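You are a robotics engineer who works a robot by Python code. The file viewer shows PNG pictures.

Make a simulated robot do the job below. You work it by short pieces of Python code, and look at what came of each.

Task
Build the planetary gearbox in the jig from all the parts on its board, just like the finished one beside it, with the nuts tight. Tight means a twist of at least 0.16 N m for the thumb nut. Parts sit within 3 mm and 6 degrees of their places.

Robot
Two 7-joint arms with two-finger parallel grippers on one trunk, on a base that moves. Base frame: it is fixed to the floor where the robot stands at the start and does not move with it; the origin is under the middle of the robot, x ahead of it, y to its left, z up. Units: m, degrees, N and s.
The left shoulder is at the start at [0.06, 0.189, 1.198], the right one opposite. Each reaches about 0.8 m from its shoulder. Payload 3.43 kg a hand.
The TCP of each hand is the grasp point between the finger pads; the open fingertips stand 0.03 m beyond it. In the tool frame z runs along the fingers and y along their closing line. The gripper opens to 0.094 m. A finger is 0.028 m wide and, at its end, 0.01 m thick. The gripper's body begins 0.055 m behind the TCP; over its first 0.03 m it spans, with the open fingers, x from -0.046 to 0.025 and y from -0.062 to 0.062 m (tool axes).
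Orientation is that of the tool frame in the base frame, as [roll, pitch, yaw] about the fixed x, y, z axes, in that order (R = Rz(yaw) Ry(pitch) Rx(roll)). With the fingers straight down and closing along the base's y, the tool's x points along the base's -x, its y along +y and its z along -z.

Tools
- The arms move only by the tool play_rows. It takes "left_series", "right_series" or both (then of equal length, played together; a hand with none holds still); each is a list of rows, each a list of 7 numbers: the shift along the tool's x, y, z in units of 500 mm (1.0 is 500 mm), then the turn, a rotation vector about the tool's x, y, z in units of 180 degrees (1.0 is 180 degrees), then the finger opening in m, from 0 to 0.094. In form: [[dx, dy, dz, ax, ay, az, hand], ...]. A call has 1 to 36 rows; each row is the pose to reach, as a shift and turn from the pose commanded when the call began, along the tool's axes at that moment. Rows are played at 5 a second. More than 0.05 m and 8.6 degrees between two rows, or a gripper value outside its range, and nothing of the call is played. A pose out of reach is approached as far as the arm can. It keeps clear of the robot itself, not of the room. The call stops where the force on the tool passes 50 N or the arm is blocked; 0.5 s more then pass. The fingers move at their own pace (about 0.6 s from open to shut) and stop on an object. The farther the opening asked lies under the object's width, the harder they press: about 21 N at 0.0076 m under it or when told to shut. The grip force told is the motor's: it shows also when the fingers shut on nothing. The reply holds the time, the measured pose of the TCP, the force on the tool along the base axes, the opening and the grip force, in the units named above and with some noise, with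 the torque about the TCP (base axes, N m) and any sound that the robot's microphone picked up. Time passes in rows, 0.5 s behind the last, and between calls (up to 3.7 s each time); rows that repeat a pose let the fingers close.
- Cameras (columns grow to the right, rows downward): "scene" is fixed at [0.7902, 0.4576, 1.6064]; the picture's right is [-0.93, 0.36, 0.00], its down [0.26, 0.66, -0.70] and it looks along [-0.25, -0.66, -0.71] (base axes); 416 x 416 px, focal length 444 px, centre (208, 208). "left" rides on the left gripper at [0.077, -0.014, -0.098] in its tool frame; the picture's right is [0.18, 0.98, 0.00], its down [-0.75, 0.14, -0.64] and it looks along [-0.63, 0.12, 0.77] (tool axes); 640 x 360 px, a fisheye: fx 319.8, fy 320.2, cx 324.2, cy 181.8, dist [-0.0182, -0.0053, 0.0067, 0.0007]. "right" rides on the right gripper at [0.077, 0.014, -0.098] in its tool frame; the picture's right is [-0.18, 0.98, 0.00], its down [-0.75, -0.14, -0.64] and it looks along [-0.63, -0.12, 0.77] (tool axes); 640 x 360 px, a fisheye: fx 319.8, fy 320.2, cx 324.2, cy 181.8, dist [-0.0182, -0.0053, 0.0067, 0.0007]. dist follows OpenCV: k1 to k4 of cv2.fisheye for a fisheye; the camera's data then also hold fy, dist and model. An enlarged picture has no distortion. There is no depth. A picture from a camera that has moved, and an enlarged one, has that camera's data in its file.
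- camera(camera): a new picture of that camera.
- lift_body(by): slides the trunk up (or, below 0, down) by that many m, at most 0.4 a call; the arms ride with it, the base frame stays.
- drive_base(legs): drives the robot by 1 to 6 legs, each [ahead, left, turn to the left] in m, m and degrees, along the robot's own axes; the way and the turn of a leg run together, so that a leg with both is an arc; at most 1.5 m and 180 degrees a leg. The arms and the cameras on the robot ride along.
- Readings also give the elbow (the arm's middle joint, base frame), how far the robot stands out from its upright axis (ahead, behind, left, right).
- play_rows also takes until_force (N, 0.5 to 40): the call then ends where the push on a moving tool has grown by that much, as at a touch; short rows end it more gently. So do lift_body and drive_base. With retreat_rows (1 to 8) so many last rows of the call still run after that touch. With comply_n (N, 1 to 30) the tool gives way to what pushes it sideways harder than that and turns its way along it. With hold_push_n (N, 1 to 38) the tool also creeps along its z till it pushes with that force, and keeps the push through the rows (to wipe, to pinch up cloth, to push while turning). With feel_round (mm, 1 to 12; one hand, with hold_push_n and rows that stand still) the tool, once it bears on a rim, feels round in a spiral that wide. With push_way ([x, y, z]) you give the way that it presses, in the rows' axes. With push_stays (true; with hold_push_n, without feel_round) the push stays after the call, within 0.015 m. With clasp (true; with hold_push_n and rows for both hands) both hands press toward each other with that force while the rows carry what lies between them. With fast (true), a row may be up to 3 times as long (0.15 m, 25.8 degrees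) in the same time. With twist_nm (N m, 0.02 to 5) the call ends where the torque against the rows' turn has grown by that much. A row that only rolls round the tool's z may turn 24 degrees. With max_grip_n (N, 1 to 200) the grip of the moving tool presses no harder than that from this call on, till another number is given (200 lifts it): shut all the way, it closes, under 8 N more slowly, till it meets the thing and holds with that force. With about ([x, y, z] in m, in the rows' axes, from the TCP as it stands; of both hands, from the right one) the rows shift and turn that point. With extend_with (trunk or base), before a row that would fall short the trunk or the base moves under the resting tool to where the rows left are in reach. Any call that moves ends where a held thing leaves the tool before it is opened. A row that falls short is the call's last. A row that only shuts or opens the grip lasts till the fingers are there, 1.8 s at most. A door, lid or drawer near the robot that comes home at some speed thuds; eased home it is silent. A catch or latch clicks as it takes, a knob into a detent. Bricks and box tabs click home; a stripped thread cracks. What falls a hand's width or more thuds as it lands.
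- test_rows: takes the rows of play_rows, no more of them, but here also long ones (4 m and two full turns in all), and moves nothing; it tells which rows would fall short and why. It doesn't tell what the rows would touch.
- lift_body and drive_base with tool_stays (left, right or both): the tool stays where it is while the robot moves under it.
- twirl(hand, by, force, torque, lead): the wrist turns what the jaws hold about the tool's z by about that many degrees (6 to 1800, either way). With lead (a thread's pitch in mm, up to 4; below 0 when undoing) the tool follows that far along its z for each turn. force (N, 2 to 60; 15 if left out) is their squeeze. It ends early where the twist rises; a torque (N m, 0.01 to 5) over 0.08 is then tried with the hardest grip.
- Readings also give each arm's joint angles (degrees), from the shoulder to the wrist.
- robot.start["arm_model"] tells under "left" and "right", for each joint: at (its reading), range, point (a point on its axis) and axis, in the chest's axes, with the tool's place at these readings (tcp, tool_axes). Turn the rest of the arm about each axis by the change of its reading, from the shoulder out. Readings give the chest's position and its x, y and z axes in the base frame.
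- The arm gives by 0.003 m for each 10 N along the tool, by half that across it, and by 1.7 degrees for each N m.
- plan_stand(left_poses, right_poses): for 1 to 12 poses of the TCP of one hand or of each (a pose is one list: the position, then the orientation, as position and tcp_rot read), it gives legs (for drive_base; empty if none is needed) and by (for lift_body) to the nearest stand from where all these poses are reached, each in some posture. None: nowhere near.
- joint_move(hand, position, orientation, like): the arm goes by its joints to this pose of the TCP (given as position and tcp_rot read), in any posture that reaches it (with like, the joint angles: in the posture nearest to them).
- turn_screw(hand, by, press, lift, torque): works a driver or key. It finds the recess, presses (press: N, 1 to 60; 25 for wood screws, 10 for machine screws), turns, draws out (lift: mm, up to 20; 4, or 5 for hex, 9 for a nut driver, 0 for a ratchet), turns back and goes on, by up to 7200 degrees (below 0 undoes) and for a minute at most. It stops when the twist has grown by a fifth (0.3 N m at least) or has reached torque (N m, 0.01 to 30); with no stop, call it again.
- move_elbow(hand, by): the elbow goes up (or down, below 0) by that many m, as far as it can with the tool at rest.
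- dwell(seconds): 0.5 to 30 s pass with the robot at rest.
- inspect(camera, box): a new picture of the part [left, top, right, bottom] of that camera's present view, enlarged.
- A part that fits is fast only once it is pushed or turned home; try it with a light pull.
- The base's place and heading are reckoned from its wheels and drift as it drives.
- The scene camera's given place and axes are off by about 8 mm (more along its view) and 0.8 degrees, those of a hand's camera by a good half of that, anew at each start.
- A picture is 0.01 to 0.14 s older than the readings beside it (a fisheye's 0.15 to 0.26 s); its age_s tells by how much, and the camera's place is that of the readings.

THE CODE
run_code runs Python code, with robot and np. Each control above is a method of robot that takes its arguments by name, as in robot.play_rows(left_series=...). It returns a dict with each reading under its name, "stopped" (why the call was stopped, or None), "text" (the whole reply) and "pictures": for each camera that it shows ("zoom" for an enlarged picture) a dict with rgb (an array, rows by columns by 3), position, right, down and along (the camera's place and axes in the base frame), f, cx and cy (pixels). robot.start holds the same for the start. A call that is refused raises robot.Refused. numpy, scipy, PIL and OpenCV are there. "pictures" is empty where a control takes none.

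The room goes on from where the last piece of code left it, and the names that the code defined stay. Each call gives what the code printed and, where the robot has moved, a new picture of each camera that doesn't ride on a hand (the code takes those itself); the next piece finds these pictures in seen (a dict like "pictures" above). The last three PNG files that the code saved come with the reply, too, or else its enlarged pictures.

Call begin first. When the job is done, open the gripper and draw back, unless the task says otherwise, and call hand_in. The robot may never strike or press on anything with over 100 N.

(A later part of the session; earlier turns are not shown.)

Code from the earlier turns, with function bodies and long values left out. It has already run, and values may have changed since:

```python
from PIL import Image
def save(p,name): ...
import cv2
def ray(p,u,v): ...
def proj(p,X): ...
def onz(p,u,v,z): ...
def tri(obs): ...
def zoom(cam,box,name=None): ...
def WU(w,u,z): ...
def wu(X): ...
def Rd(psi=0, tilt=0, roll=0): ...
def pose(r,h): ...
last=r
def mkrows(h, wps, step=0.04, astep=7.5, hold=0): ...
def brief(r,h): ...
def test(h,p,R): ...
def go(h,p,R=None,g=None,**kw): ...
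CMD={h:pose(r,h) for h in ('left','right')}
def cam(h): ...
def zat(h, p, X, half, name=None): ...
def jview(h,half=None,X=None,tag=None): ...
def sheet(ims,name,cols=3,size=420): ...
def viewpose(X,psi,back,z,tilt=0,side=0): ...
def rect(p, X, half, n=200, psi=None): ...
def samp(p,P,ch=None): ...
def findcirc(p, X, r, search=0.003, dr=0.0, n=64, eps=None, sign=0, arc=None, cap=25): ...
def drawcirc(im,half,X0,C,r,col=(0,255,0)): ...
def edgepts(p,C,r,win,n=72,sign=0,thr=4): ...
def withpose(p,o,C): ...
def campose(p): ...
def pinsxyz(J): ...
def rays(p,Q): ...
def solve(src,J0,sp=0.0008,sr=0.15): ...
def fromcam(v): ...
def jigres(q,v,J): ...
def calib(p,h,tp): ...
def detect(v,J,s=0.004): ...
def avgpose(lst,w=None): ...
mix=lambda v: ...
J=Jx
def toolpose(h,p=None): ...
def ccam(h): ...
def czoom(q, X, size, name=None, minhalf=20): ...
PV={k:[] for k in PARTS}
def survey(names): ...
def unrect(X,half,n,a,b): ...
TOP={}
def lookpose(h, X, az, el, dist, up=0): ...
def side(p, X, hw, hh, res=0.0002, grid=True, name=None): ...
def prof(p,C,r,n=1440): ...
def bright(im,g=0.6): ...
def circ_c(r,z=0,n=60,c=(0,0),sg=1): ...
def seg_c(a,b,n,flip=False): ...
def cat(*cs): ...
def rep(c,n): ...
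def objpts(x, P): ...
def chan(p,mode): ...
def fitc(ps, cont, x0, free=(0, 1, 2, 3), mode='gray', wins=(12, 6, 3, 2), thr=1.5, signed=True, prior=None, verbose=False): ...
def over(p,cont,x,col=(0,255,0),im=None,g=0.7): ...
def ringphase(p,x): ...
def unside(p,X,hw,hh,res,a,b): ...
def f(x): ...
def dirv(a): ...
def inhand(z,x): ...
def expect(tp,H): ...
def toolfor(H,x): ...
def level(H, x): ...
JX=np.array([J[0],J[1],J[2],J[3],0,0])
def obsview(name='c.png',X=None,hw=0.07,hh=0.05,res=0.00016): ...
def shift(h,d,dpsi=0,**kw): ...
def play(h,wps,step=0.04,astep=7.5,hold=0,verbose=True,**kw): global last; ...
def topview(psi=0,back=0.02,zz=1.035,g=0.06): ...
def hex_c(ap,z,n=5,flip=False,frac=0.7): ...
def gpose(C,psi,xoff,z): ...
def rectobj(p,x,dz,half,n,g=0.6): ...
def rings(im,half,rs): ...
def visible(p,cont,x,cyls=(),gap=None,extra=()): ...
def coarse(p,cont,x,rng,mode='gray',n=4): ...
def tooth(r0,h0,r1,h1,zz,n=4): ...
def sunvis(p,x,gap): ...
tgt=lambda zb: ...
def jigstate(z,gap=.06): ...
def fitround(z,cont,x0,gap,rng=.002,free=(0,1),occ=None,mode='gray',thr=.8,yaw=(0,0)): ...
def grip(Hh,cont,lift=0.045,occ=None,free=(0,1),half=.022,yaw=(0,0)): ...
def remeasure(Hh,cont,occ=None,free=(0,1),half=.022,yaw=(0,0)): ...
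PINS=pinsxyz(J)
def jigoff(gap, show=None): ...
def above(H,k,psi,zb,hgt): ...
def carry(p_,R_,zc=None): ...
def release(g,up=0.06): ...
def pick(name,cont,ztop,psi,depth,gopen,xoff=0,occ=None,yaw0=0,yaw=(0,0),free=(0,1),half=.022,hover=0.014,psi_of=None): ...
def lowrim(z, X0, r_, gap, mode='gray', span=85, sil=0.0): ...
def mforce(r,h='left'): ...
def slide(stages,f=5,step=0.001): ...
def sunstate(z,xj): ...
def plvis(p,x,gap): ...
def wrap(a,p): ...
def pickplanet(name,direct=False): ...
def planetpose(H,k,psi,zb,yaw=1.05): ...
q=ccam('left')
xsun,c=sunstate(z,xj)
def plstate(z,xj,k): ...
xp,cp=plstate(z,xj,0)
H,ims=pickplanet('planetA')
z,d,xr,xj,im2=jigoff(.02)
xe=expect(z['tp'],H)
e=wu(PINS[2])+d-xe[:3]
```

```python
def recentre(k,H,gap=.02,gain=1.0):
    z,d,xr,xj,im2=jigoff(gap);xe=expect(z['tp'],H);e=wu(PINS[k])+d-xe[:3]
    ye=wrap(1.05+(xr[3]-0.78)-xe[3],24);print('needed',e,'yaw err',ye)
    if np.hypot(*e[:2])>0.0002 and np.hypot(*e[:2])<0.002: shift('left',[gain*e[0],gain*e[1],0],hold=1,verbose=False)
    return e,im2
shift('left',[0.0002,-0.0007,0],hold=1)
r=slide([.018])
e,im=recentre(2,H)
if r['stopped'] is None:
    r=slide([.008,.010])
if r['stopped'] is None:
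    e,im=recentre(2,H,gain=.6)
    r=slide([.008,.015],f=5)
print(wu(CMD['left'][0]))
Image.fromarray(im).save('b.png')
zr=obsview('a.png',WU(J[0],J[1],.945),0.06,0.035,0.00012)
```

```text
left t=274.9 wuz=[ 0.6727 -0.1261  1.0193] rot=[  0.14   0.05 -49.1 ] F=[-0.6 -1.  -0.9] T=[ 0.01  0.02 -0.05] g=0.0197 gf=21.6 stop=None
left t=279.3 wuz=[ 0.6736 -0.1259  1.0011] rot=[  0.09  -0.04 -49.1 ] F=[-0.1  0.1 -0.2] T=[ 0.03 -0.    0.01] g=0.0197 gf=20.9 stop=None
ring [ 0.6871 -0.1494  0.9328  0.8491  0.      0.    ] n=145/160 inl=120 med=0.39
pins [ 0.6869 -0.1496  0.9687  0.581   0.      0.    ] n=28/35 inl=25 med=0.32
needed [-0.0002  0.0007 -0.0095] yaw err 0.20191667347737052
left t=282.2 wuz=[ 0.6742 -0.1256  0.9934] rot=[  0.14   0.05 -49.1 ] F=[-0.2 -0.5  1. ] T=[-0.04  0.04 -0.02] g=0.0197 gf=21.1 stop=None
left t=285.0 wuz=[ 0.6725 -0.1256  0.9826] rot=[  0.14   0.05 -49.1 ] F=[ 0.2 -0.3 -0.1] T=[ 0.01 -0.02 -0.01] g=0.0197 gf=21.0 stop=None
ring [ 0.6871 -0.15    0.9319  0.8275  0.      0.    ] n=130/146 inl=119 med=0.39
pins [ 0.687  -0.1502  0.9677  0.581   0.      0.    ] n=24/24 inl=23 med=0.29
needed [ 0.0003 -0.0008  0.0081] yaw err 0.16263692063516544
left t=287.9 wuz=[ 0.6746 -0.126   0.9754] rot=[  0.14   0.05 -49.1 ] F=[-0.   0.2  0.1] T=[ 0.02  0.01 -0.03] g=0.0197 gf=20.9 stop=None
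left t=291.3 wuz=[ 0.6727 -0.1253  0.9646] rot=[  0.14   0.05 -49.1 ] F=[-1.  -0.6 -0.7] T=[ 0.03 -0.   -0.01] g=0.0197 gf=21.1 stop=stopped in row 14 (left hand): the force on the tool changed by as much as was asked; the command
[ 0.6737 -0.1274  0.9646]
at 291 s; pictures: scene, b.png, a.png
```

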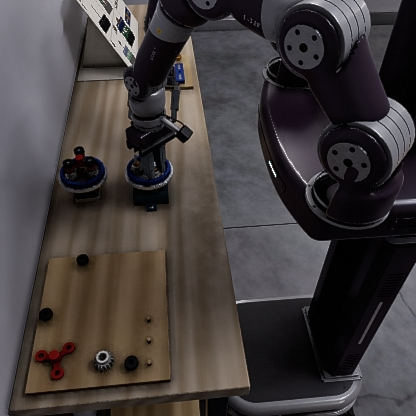

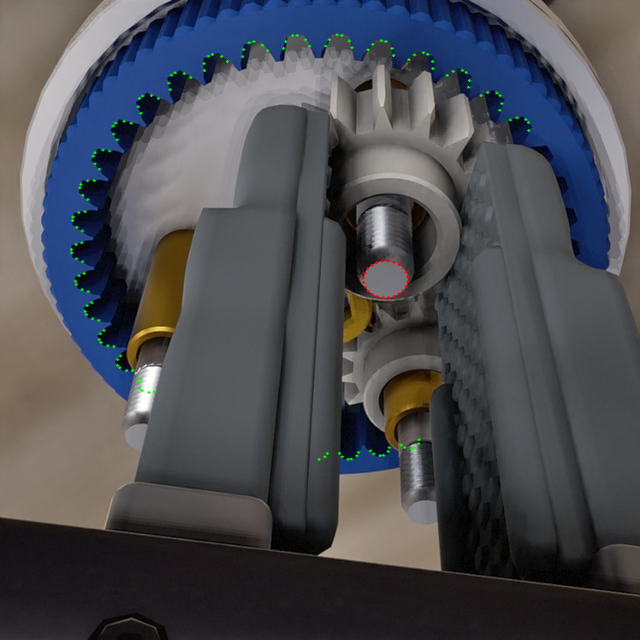

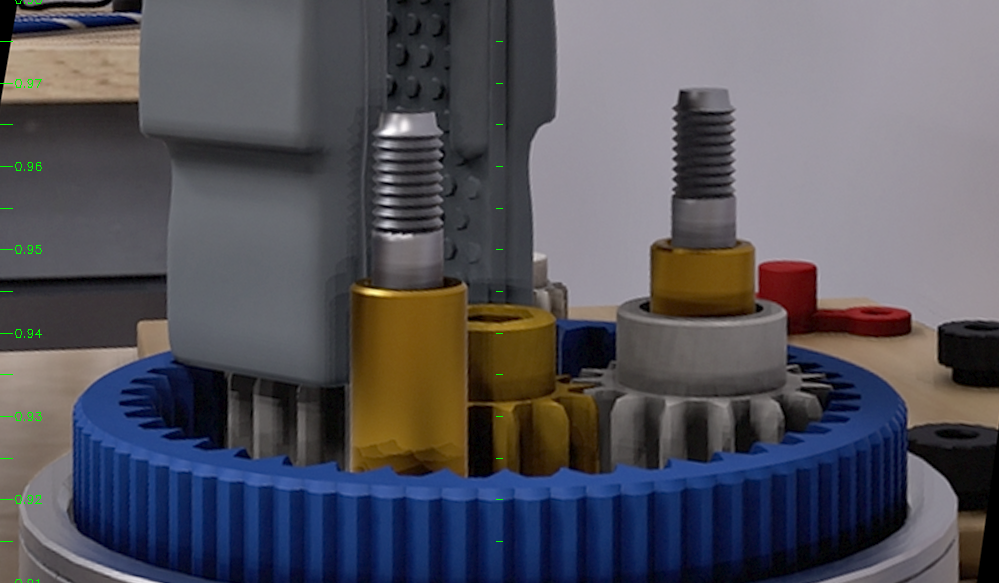

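```python
shift('left',[0,0,0.001],verbose=False)
release(.029,.065)
z=topview();ZT=z
xj,xr=jigstate(z);xsun,c=sunstate(z,xj)
xp,cp=plstate(z,xj,0);xp2,cp2=plstate(z,xj,2)
Image.fromarray(over(z,cp2,xp2,(255,0,0),over(z,cp,xp,(255,0,0),over(z,c,xsun)))).save('c.png')
H,ims=pickplanet('planetC')
r=carry(*planetpose(H,1,48,J[2]+.003),1.035)
z,d,xr,xj,im2=jigoff(.02);xe=expect(z['tp'],H);e=wu(PINS[1])+d-xe[:3];print('needed',e,'yaw',wrap(xe[3],24))
sheet(ims+[im2],'b.png',cols=2,size=500)
zr=obsview('a.png',PINS[1]+[0,0,.0],0.03,0.035,0.00008)
```

```text
left t=292.9 wuz=[ 0.673  -0.1248  0.9652] rot=[  0.14   0.05 -49.1 ] F=[ 0.1 -0.1 -0.1] T=[-0.01 -0.02  0.03] g=0.0288 gf=0.1 stop=None
left t=294.5 wuz=[ 0.6728 -0.1261  1.0301] rot=[  0.09  -0.04 -49.1 ] F=[-0.4  0.1  0.4] T=[-0.02  0.03 -0.01] g=0.0288 gf=0.0 stop=None
left t=296.6 wuz=[ 0.6664 -0.1477  1.0346] rot=[0.1 0.2 0.1] F=[-0.2 -0.1  0.1] T=[ 0.01  0.03 -0.01] g=0.0596 gf=0.1 stop=None
jig [ 0.6865 -0.1487  0.9692  0.7264  0.      0.    ] n=71/72 inl=68 med=0.34
ring [ 0.6865 -0.1484  0.9334  0.9865  0.1862  0.1119] n=218/226 inl=213 med=0.36
sun [ 0.6859 -0.1486  0.9436  0.4925  0.      0.    ] n=213/221 inl=192 med=0.42
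planet 0 [ 0.7134 -0.1477  0.9419  1.1028  0.      0.    ] n=179/184 inl=159 med=0.24
planet 2 [ 0.6725 -0.1248  0.9421  1.2886  0.      0.    ] n=188/199 inl=177 med=0.23
hover [  0.7708   0.2777   0.884  -12.0848   0.       0.    ] n=230/231 inl=191 med=0.54
left t=303.6 wuz=[0.77   0.2781 0.908 ] rot=[ 0.19  0.12 10.8 ] F=[0.1 0.1 0.2] T=[-0.04 -0.01  0.  ] g=0.0355 gf=0.1 stop=None
down [  0.7707   0.2777   0.8836 -12.1751   0.       0.    ] n=219/224 inl=179 med=0.53 [-0.0005  0.0004  0.0244]
left t=305.7 wuz=[0.7716 0.2777 0.9062] rot=[ 0.29  0.13 10.8 ] F=[ 0.  -0.1  0.3] T=[-0.03 -0.01 -0.01] g=0.02 gf=21.5 stop=None
left t=306.9 wuz=[0.7708 0.2786 0.9363] rot=[ 0.19  0.12 10.8 ] F=[-0.1 -0.   0.1] T=[0.   0.03 0.03] g=0.02 gf=21.2 stop=None
held [  0.7708   0.2781   0.9137 -12.6846  -0.0362  -0.0003] n=98/103 inl=72 med=0.63 [-0.0004 -0.      0.0227]
6dof [  0.7709   0.2781   0.9134 -12.2558   1.0501  -0.678 ] n=101/102 inl=80 med=0.42
left t=312.9 wuz=[ 0.6737 -0.1728  1.0189] rot=[ 0.01  0.23 48.6 ] F=[ 0.3 -0.  -0.3] T=[ 0.02 -0.01 -0.03] g=0.02 gf=21.3 stop=None
ring [ 0.6871 -0.1497  0.9326  0.7879  0.      0.    ] n=162/181 inl=151 med=0.44
pins [ 0.6874 -0.1496  0.9685  0.581   0.      0.    ] n=17/24 inl=12 med=0.59
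needed [-0.0003  0.     -0.0276] yaw 1.1223352140499259
at 313 s; pictures: scene, c.png, b.png, a.png
```

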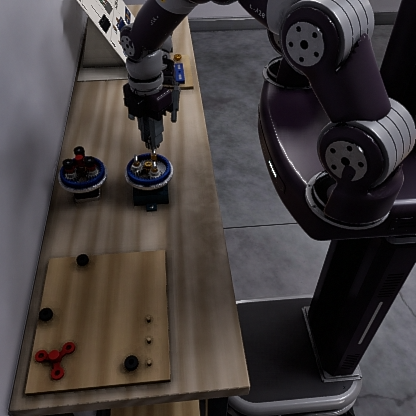

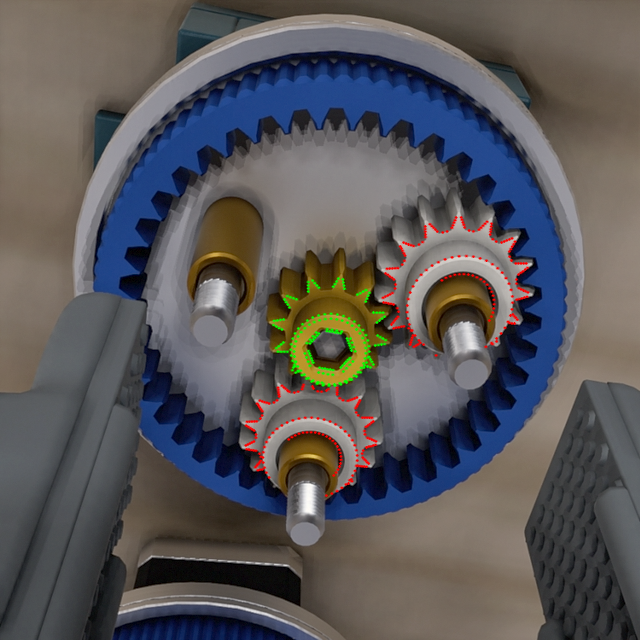

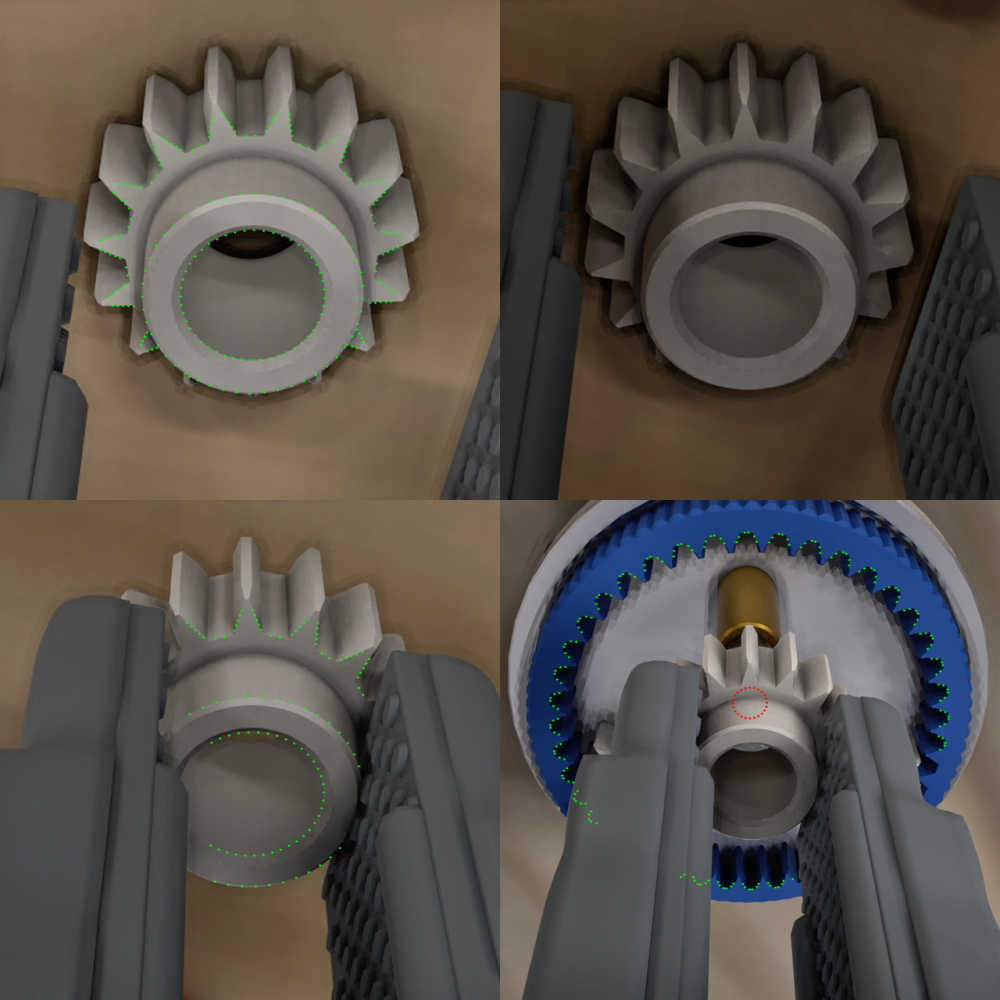

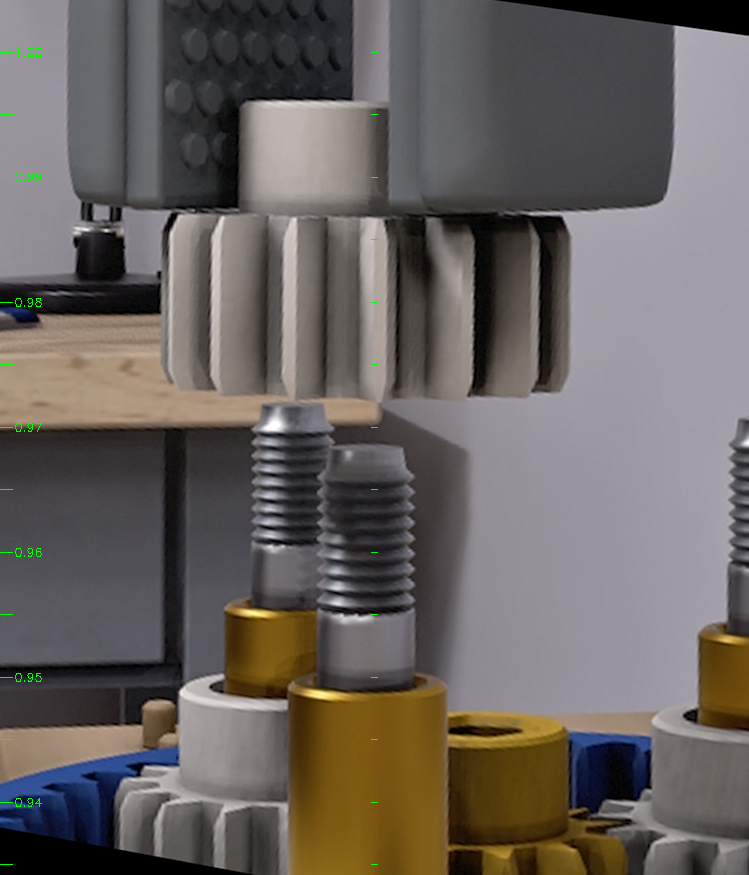

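```python
shift('left',[-0.0002,0,0],hold=1)
r=slide([.018])
e,im=recentre(1,H,gain=.6)
if r['stopped'] is None:
    r=slide([.008,.010])
if r['stopped'] is None:
    e,im=recentre(1,H,gain=.6)
    r=slide([.008,.015],f=5)
print(wu(CMD['left'][0]))
zr=obsview('a.png',WU(J[0],J[1],.945),0.06,0.035,0.00012)
```

```text
left t=313.5 wuz=[ 0.6731 -0.1727  1.0184] rot=[ 0.01  0.23 48.6 ] F=[-0.   1.1 -0.2] T=[-0.02  0.04 -0.03] g=0.02 gf=21.3 stop=None
left t=317.9 wuz=[ 0.6745 -0.1715  0.9999] rot=[ 0.01  0.23 48.6 ] F=[ 0.3  0.3 -0. ] T=[ 0.01 -0.02  0.03] g=0.02 gf=21.3 stop=None
ring [ 0.687  -0.1497  0.9329  0.8706  0.      0.    ] n=163/166 inl=144 med=0.38
pins [ 0.6868 -0.15    0.9687  0.581   0.      0.    ] n=18/24 inl=15 med=0.20
needed [-0.0003 -0.0003 -0.0089] yaw err 0.037664247262004125
left t=320.9 wuz=[ 0.6739 -0.1718  0.993 ] rot=[ 0.01  0.23 48.6 ] F=[ 0.5  0.3 -0.4] T=[-0.01  0.02  0.  ] g=0.02 gf=21.3 stop=None
left t=323.7 wuz=[ 0.6743 -0.1732  0.9829] rot=[ 0.01  0.23 48.6 ] F=[-0.5  0.3  0.2] T=[0.04 0.01 0.01] g=0.02 gf=21.1 stop=None
ring [ 0.6875 -0.1495  0.9328  0.6809  0.      0.    ] n=145/148 inl=122 med=0.34
pins [ 0.6873 -0.1498  0.9686  0.581   0.      0.    ] n=23/24 inl=22 med=0.16
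needed [0.0005 0.0003 0.0087] yaw err -0.12149852653926985
left t=326.6 wuz=[ 0.673  -0.1729  0.9753] rot=[ 0.01  0.23 48.6 ] F=[-0.2  0.1 -0.2] T=[0.   0.   0.04] g=0.02 gf=21.7 stop=None
left t=329.8 wuz=[ 0.6728 -0.1729  0.9639] rot=[ 0.01  0.23 48.6 ] F=[ 0.  -0.1  0.5] T=[0.02 0.03 0.03] g=0.02 gf=21.0 stop=stopped in row 13 (left hand): the force on the tool changed by as much as was asked; the commanded pose 
[ 0.6738 -0.1739  0.9639]
at 330 s; pictures: scene, a.png
```

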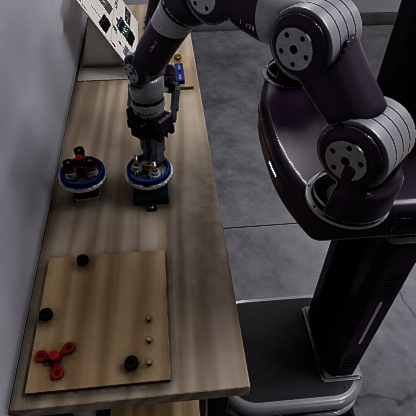

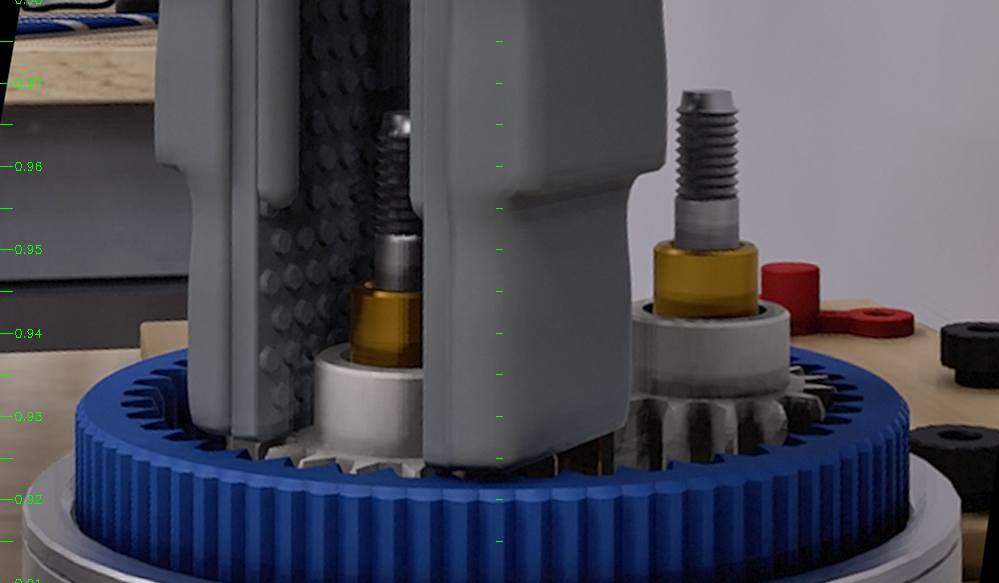

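```python
shift('left',[0,0,0.001],verbose=False)
release(.029,.065)
z=topview();ZT=z
xj,xr=jigstate(z);xsun,c=sunstate(z,xj);im=over(z,c,xsun)
for k in range(3):
    xp,cp=plstate(z,xj,k);over(z,cp,xp,(255,0,0),im)
Image.fromarray(im).save('c.png')
CAR=WU(.8538,.265,.880)
go('left',WU(0.74,0.05,1.03),Rd(-18),g=0.034)
go('left',WU(0.82,0.27,0.99),Rd(-18))
r=go('left',WU(0.83,0.272,0.94),Rd(-18),hold=3)
q=ccam('left');QW=q;save(q,'a.png')
z=czoom(q,CAR-[0,0,.01],0.045);ZS=z
sheet([bright(z['rgb']),bright(rect(z,CAR-[0,0,.0135],0.04,640))],'b.png',cols=2,size=640)
```

```text
left t=331.6 wuz=[ 0.6738 -0.1711  0.9657] rot=[ 0.01  0.23 48.6 ] F=[-0.3  0.1  0.2] T=[-0.03 -0.01  0.  ] g=0.0291 gf=0.2 stop=None
left t=333.3 wuz=[ 0.6742 -0.1715  1.0293] rot=[ 0.01  0.23 48.6 ] F=[-1.1  0.4  0.2] T=[-0.02 -0.01  0.01] g=0.0291 gf=0.1 stop=None
left t=335.4 wuz=[ 0.6679 -0.1479  1.034 ] rot=[-0.  -0.1 -0.1] F=[ 0.3  0.1 -0.1] T=[ 0.01  0.01 -0.03] g=0.06 gf=0.1 stop=None
jig [ 0.6874 -0.1499  0.9692  0.6287  0.      0.    ] n=72/72 inl=70 med=0.35
ring [ 0.6875 -0.1496  0.9333  0.7815  0.1482 -0.051 ] n=217/225 inl=213 med=0.36
sun [ 0.6868 -0.1497  0.9436  0.0714  0.      0.    ] n=211/220 inl=188 med=0.43
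planet 0 [ 0.7143 -0.1489  0.942   1.0912  0.      0.    ] n=189/192 inl=165 med=0.23
planet 1 [ 0.6741 -0.1729  0.9419  1.2476  0.      0.    ] n=192/205 inl=181 med=0.20
planet 2 [ 0.6736 -0.126   0.942   1.2626  0.      0.    ] n=194/206 inl=177 med=0.24
left t=337.2 wuz=[0.7405 0.0498 1.032 ] rot=[ -0.02  -0.1  -18.  ] F=[ 0.2 -0.5  0.9] T=[-0.01 -0.    0.04] g=0.034 gf=0.0 stop=None
left t=339.4 wuz=[0.8202 0.2709 0.99  ] rot=[  0.08  -0.11 -18.  ] F=[ 0.8  0.  -0.4] T=[0.02 0.01 0.02] g=0.034 gf=0.0 stop=None
left t=340.7 wuz=[0.8299 0.2731 0.9387] rot=[  0.08  -0.11 -18.  ] F=[ 0.1  0.1 -0.6] T=[0.   0.02 0.04] g=0.034 gf=0.0 stop=None
at 341 s; pictures: scene, c.png, a.png, b.png
```

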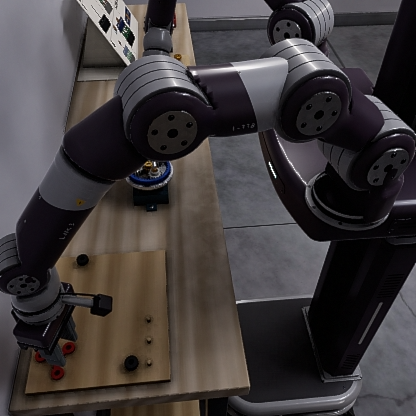

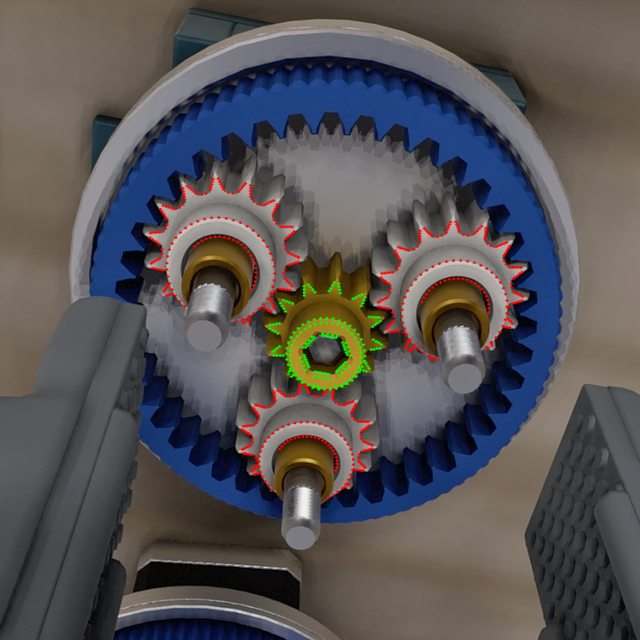

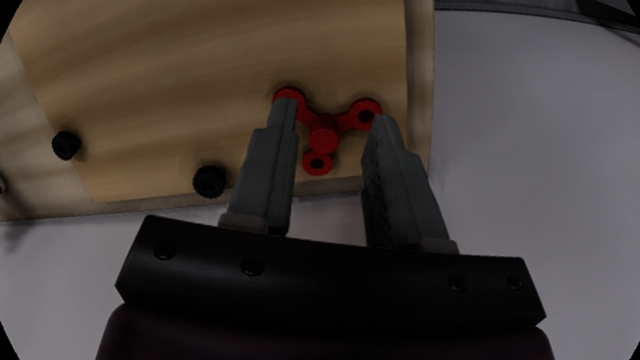

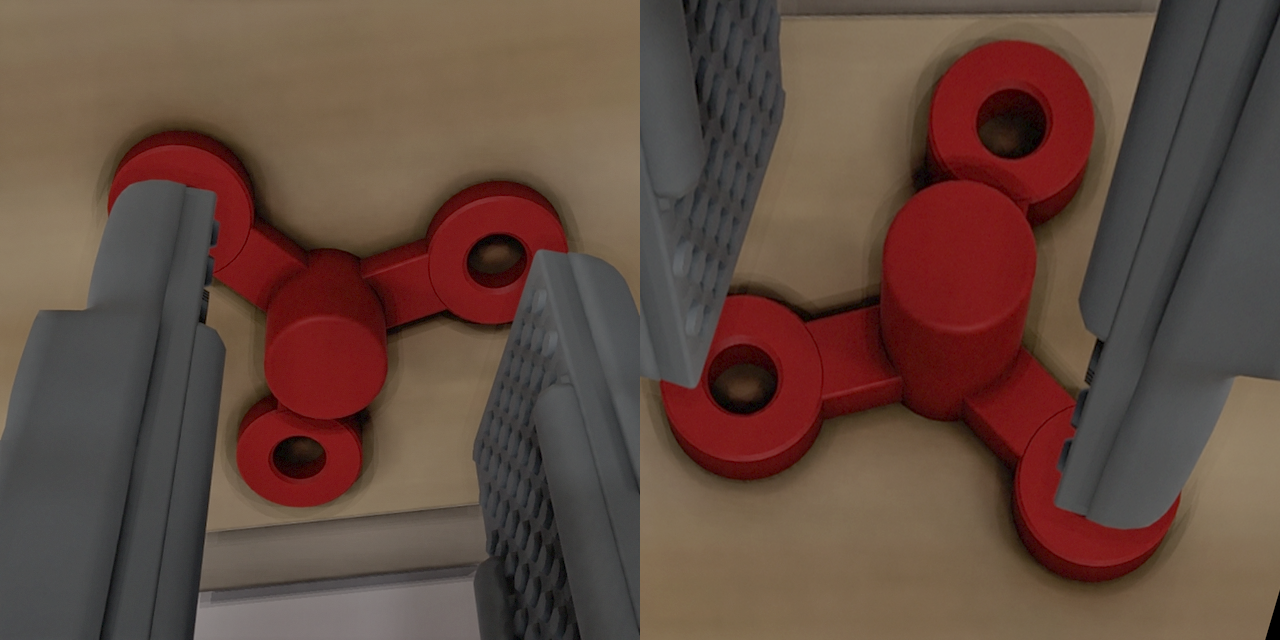

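```python
for zz in (0.0,0.1):
    print([wu(onz(QW,u,v,zz)).round(3) for u,v in ((450,10),(560,18),(450,2))])
print('table back',[wu(onz(ZS,u,v,0.846)).round(3) for u,v in ((230,592),(450,567),(230,603),(450,578))])
def carc(rh=.00435,rb=.0103,rk=.0085,zk=.014):
    return cat(rep(cat(circ_c(rh,-.0007,24,(J[4],0),-1),circ_c(rb,-.0005,32,(J[4],0))),3),circ_c(rk,zk,32))
CARC=carc()
def carvis(p,x,gap):
    low=CARC[0][:,2]<.005
    return cat(visible(p,(CARC[0][low],CARC[1][low]),x,[(0,0,.009,-.007,.0145)],gap),visible(p,(CARC[0][~low],CARC[1][~low]),x,(),gap))
x0=np.array([.8538,.265,.8665,-17.8,0,0])
x,info,c=fitround(ZS,CARC,x0,.034,.002,(0,1,2,3),carvis,mode='red',yaw=(2,2));print(x,info)
for p in PV['carrier']: print(fitround(p,CARC,x0,.094,.002,(0,1,2,3),carvis,mode='red',yaw=(2,2))[:2])
im=over(ZS,c,x);Image.fromarray(cv2.resize(im[100:540,80:600],None,fx=2,fy=2,interpolation=cv2.INTER_CUBIC)).save('a.png')
```

```text
[array([0.936, 0.672, 0.   ]), array([0.928, 1.15 , 0.   ]), array([0.908, 0.673, 0.   ])]
[array([0.919, 0.634, 0.1  ]), array([0.912, 1.066, 0.1  ]), array([0.893, 0.634, 0.1  ])]
table back [array([0.925, 0.238, 0.846]), array([0.924, 0.282, 0.846]), array([0.928, 0.237, 0.846]), array([0.927, 0.282, 0.846])]
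[  0.8527   0.2661   0.8669 -16.4509   0.       0.    ] n=139/142 inl=116 med=0.44
(array([  0.8529,   0.2646,   0.8687, -16.3739,   0.    ,   0.    ]), 'n=192/196 inl=158 med=0.54')
(array([  0.8521,   0.2649,   0.8683, -16.436 ,   0.    ,   0.    ]), 'n=187/192 inl=151 med=0.42')
at 341 s; pictures: a.png
```

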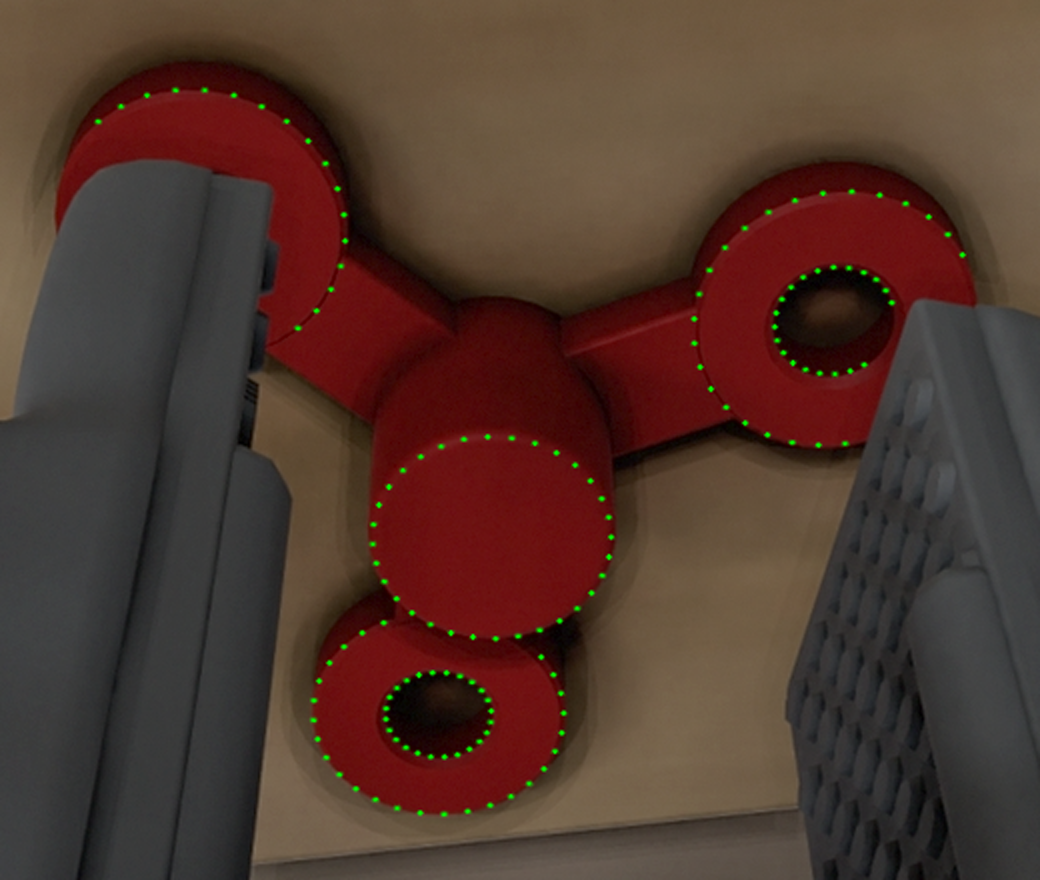

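```python
xc=x.copy()
zs=zoom('scene',[0,220,160,380])
im=bright(zs['rgb'],0.55);im=cv2.resize(im,None,fx=2.4,fy=2.4,interpolation=cv2.INTER_CUBIC)
tp=CMD['left']
# register the scene camera on the carrier's knob / fingertips
def sp(P): return (proj(zs,P)[0]*2.4)
for zz in (0.03,-0.055,-0.085,-0.135,-0.205):
    pts=[tp[0]+tp[1].apply([a,b,zz]) for a,b in ((-.046,-.062),(-.046,.062),(.025,.062),(.025,-.062))] if -0.09<zz<0 else [tp[0]+tp[1].apply([.04*np.cos(t),.04*np.sin(t),zz]) for t in np.linspace(0,6.28,24)] if zz<0 else [tp[0]+tp[1].apply([a,b,zz]) for a,b in ((-.014,-.028),(-.014,.028),(.014,.028),(.014,-.028))]
    cv2.polylines(im,[np.array([sp(P) for P in pts]).astype(np.int32)],True,(0,255,0),1)
cv2.circle(im,tuple(sp(WU(.8527,.2661,.881)).astype(int)),3,(0,255,255),-1)
cv2.circle(im,tuple(sp(TOP['nutB']).astype(int)),3,(0,255,255),-1)
Image.fromarray(im).save('a.png')
```

```text
at 341 s; pictures: a.png
```

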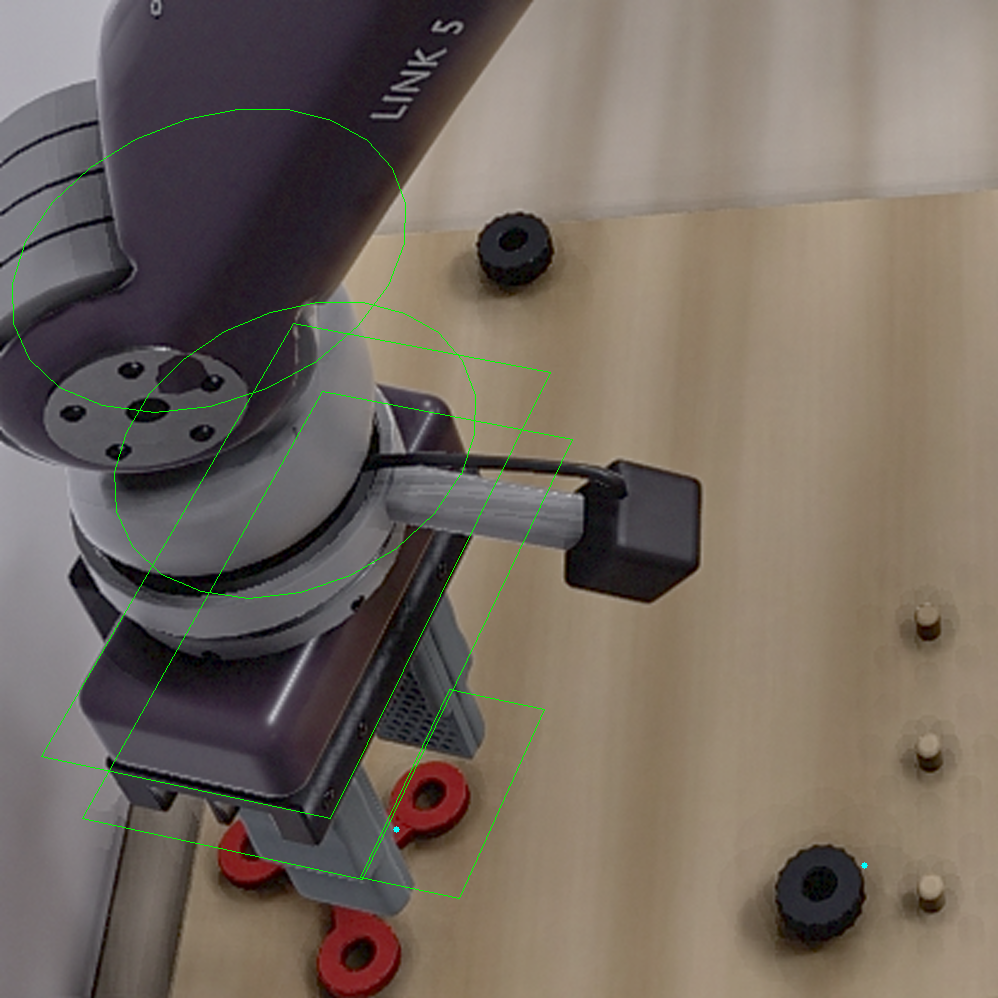

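```python
print(last['stands out'],wu([*last['robot x, y, heading'][:2],0]))
off=CMD['left'][0]-ZS['tp'][0]
psi=xc[3]-J[3]
pp,R=gpose(WU(*xc[:3]),psi,0.008,0.925);pp=pp+off
r=go('left',pp,R,g=0.030,step=0.008,hold=2,until_force=4)
print(r['stands out'][0]+wu([*r['robot x, y, heading'][:2],0])[0])
r=go('left',pp-[0,0,0.0235],step=0.008,hold=2,until_force=4)
q=ccam('left');z=czoom(q,WU(*xc[:3]),0.045)
x,info,c=fitround(z,CARC,xc,.030,.002,(0,1,2,3),carvis,mode='red');Hh=inhand(z,x);print(x,info,Hh[0])
Image.fromarray(over(z,c,x)).save('a.png')
```

```text
[0.577, 0.26, 0.349, 0.487] [ 0.3004 -0.0256  0.    ]
left t=342.7 wuz=[0.8608 0.2648 0.9258] rot=[  0.03   0.2  -17.  ] F=[-0.2 -0.6  0.7] T=[ 0.01 -0.01  0.  ] g=0.0299 gf=0.0 stop=None
0.908355271727366
left t=344.2 wuz=[0.8606 0.2639 0.9029] rot=[  0.03   0.2  -17.  ] F=[-0.1  0.1  0.3] T=[ 0.01 -0.02 -0.02] g=0.0299 gf=0.0 stop=None
[  0.8529   0.2654   0.8677 -16.4456   0.       0.    ] n=175/178 inl=137 med=0.42 [ 0.0076 -0.0006  0.0348]
at 344 s; pictures: scene, a.png
```

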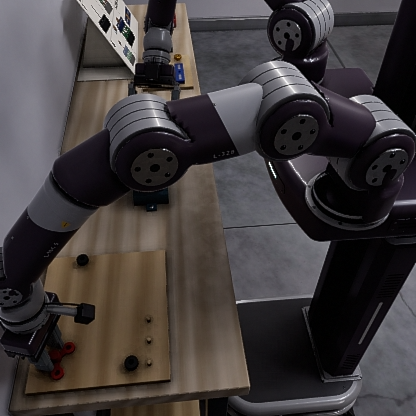

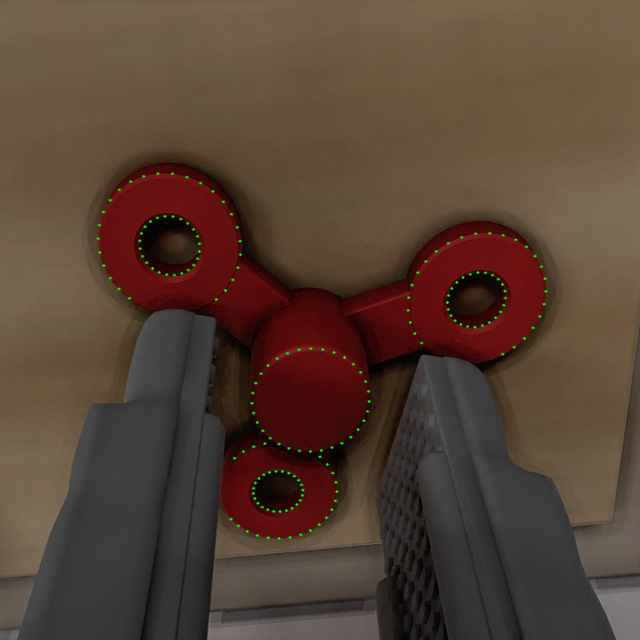

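```python
go('left',CMD['left'][0]+CMD['left'][1].apply([-0.0004,-0.0006,0.0005]),hold=2,verbose=False)
r=go('left',CMD['left'][0],g=0.0,hold=4)
r=shift('left',[-0.005,0,0.03],step=0.01)
r=shift('left',[-0.04,0,0.03],step=0.015,hold=2)
def meascar(Hh):
    q=ccam('left');x0=expect(q['tp'],Hh);z=czoom(q,WU(*x0[:3]),0.045);g=last['left_gripper_width']
    x,info,c=fitround(z,CARC,x0,g,.002,(0,1,2,3),carvis,mode='red',yaw=(3,3));print(x,info,inhand(z,x)[0])
    x6,info=fitc(z,c,x,free=range(6),signed=False,wins=(3,2),thr=.8,mode='red');print(x6,info,inhand(z,x6)[0])
    return inhand(z,x),over(z,c,x),z,x
H,im,ZH,x=meascar(Hh)
CT=0.007
tgt=lambda zb: level(H,[J[0],J[1],zb+CT,J[3],0,0])
r=carry(*tgt(J[2]+.004),1.04)
z,d,xr,xj,im2=jigoff(.017);xe=expect(z['tp'],H);e=np.r_[J[:3]]+d-xe[:3];print('needed',e,'yaw',xe[3])
sheet([im,im2],'b.png',cols=2,size=640)
zr=obsview('a.png',WU(J[0],J[1],.968),0.05,0.03,0.0001)
```

```text
left t=346.3 wuz=[0.8605 0.263  0.9021] rot=[  0.04   0.3  -17.  ] F=[ 0.3 -0.1  0.2] T=[ 0.   -0.01  0.  ] g=0.0163 gf=20.8 stop=None
left t=347.5 wuz=[0.8553 0.2641 0.9327] rot=[  0.14   0.28 -17.  ] F=[-0.2  0.4 -0.3] T=[ 0.03 -0.02  0.02] g=0.0163 gf=20.7 stop=None
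left t=349.2 wuz=[0.8155 0.2637 0.9621] rot=[  0.14   0.28 -17.  ] F=[-0.4 -0.2  0.3] T=[-0.04  0.01 -0.02] g=0.0163 gf=20.7 stop=None
[  0.8074   0.2658   0.9276 -16.37     0.04     0.0333] n=134/141 inl=94 med=0.45 [ 0.0085 -0.0001  0.0342]
[  0.8074   0.2657   0.9276 -16.3215   0.1644   0.0555] n=133/141 inl=92 med=0.45 [ 0.0085 -0.0002  0.0342]
left t=355.9 wuz=[ 0.6953 -0.1484  1.0143] rot=[0.2 0.1 0.1] F=[ 0.2  0.  -0.4] T=[0.01 0.02 0.01] g=0.0163 gf=20.8 stop=None
ring [ 0.6868 -0.1493  0.9332  0.6357  0.      0.    ] n=160/199 inl=133 med=0.33
pins [ 0.6867 -0.1495  0.9691  0.581   0.      0.    ] n=23/56 inl=20 med=0.23
needed [-0.0002  0.0003 -0.011 ] yaw 0.704728916047685
at 356 s; pictures: scene, b.png, a.png
```

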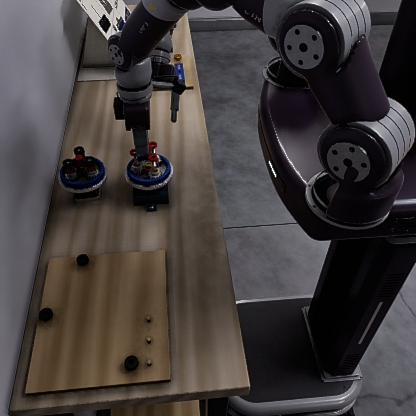

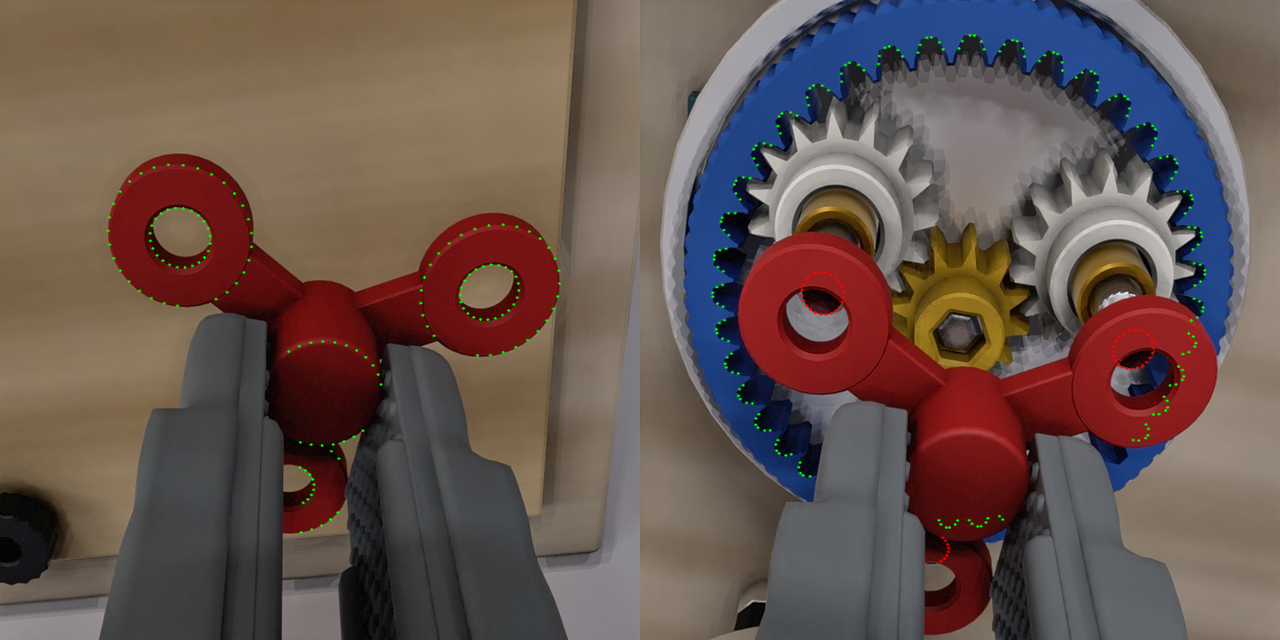

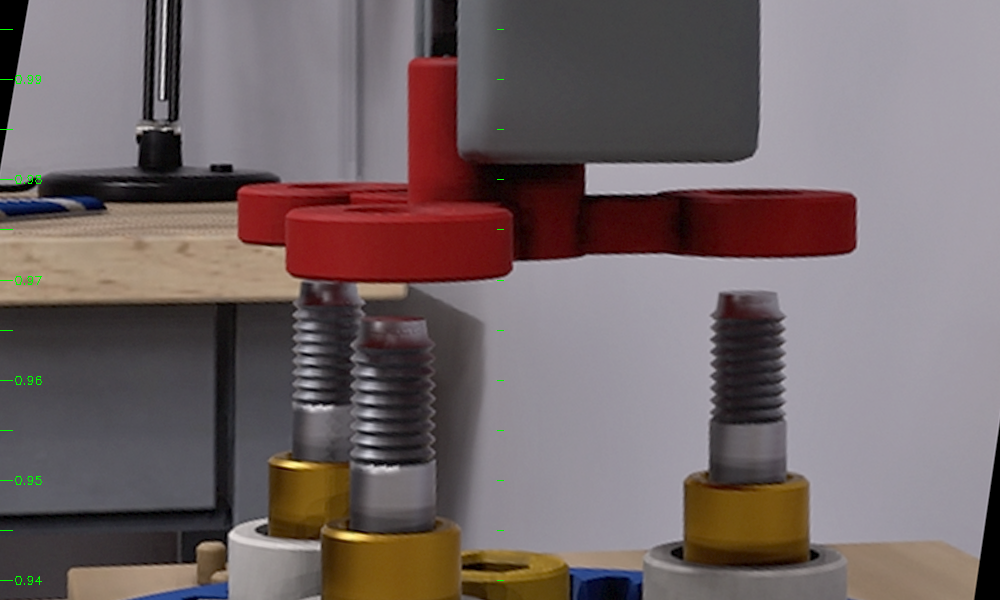

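```python
shift('left',[-0.0005,0.0003,0],dpsi=-0.15,hold=1)
r=slide([.008,.006,.006,.009],f=5)
print(wu(CMD['left'][0]))
zr=obsview('a.png',WU(J[0],J[1],.955),0.05,0.03,0.0001)
```

```text
left t=356.3 wuz=[ 0.6953 -0.1501  1.0132] rot=[0.2 0.1 0.1] F=[ 0.2 -0.1 -0.4] T=[-0.   -0.02 -0.03] g=0.0163 gf=20.5 stop=None
left t=358.7 wuz=[ 0.6956 -0.1496  1.0066] rot=[0.2 0.1 0.1] F=[-0.2  0.2  0. ] T=[-0.01 -0.02 -0.02] g=0.0163 gf=20.4 stop=None
left t=360.7 wuz=[ 0.6961 -0.1488  1.0008] rot=[0.2 0.1 0.2] F=[-0.1 -0.4 -0.3] T=[ 0.01 -0.03  0.  ] g=0.0163 gf=21.3 stop=None
left t=362.7 wuz=[ 0.6952 -0.1494  0.9938] rot=[0.2 0.1 0.2] F=[-0.7 -0.7 -0.1] T=[-0.   -0.02  0.05] g=0.0163 gf=20.9 stop=None
left t=364.7 wuz=[ 0.6954 -0.1488  0.9907] rot=[0.2 0.1 0.1] F=[ 0.5 -0.6  0.1] T=[-0.01  0.01 -0.01] g=0.0163 gf=21.1 stop=stopped in row 8 (left hand): the force on the tool changed by as much as was asked; the commanded pose no
[ 0.6953 -0.1499  0.9907]
at 365 s; pictures: scene, a.png
```

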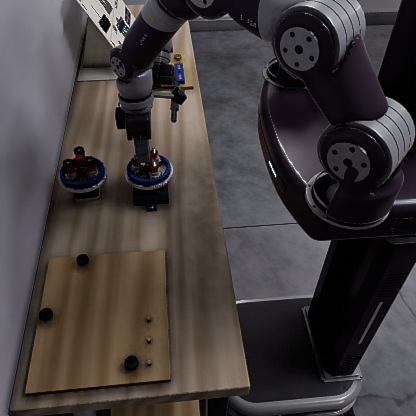

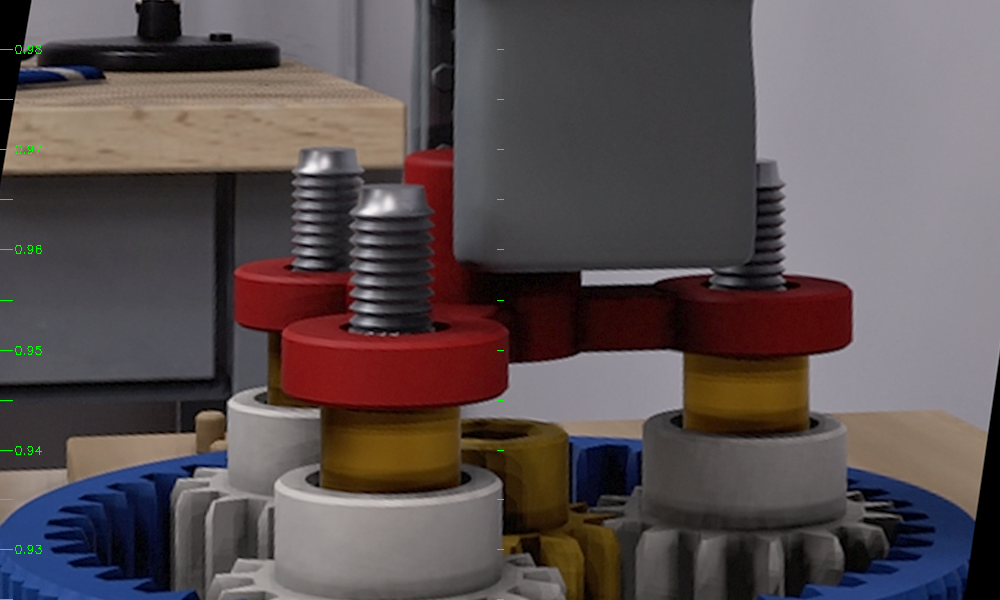

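```python
release(.025,.05)
NZ=0.8755
go('left',WU(0.76,0.0,1.03),Rd(0),g=0.04)
go('left',WU(0.82,0.058,0.97),Rd(0))
r=go('left',*gpose(TOP['nutA'],0,0.0,0.92),hold=3)
q=ccam('left');z=czoom(q,np.r_[TOP['nutA'][:2],NZ-.005],0.02);ZS=z
sheet([bright(z['rgb'],.45),bright(rect(z,np.r_[TOP['nutA'][:2],NZ],0.016,640),.45)],'b.png',cols=2,size=640)
zr=obsview('a.png',WU(J[0],J[1],.95),0.06,0.03,0.00012)
```

```text
left t=365.9 wuz=[ 0.6954 -0.1487  0.9908] rot=[0.3 0.2 0.1] F=[0.  0.1 0.1] T=[ 0.01  0.01 -0.02] g=0.0248 gf=0.0 stop=None
left t=367.3 wuz=[ 0.6977 -0.1467  1.0409] rot=[0.3 0.1 0.1] F=[ 0.1 -0.1  0.4] T=[0.01 0.01 0.01] g=0.0248 gf=0.1 stop=None
left t=368.9 wuz=[0.7589 0.0014 1.0294] rot=[ 0.  -0.1  0.1] F=[0.4 0.  0.8] T=[-0.01  0.02  0.02] g=0.0398 gf=0.1 stop=None
left t=369.9 wuz=[0.8191 0.0595 0.9705] rot=[-0.   0.1  0. ] F=[ 0.1 -0.1 -0.2] T=[-0.02 -0.06  0.02] g=0.0398 gf=0.1 stop=None
left t=371.0 wuz=[0.8264 0.0586 0.9198] rot=[-0.  -0.1 -0. ] F=[ 0.5 -0.3 -0.1] T=[-0.01 -0.   -0.01] g=0.0398 gf=0.1 stop=None
at 371 s; pictures: scene, b.png, a.png
```

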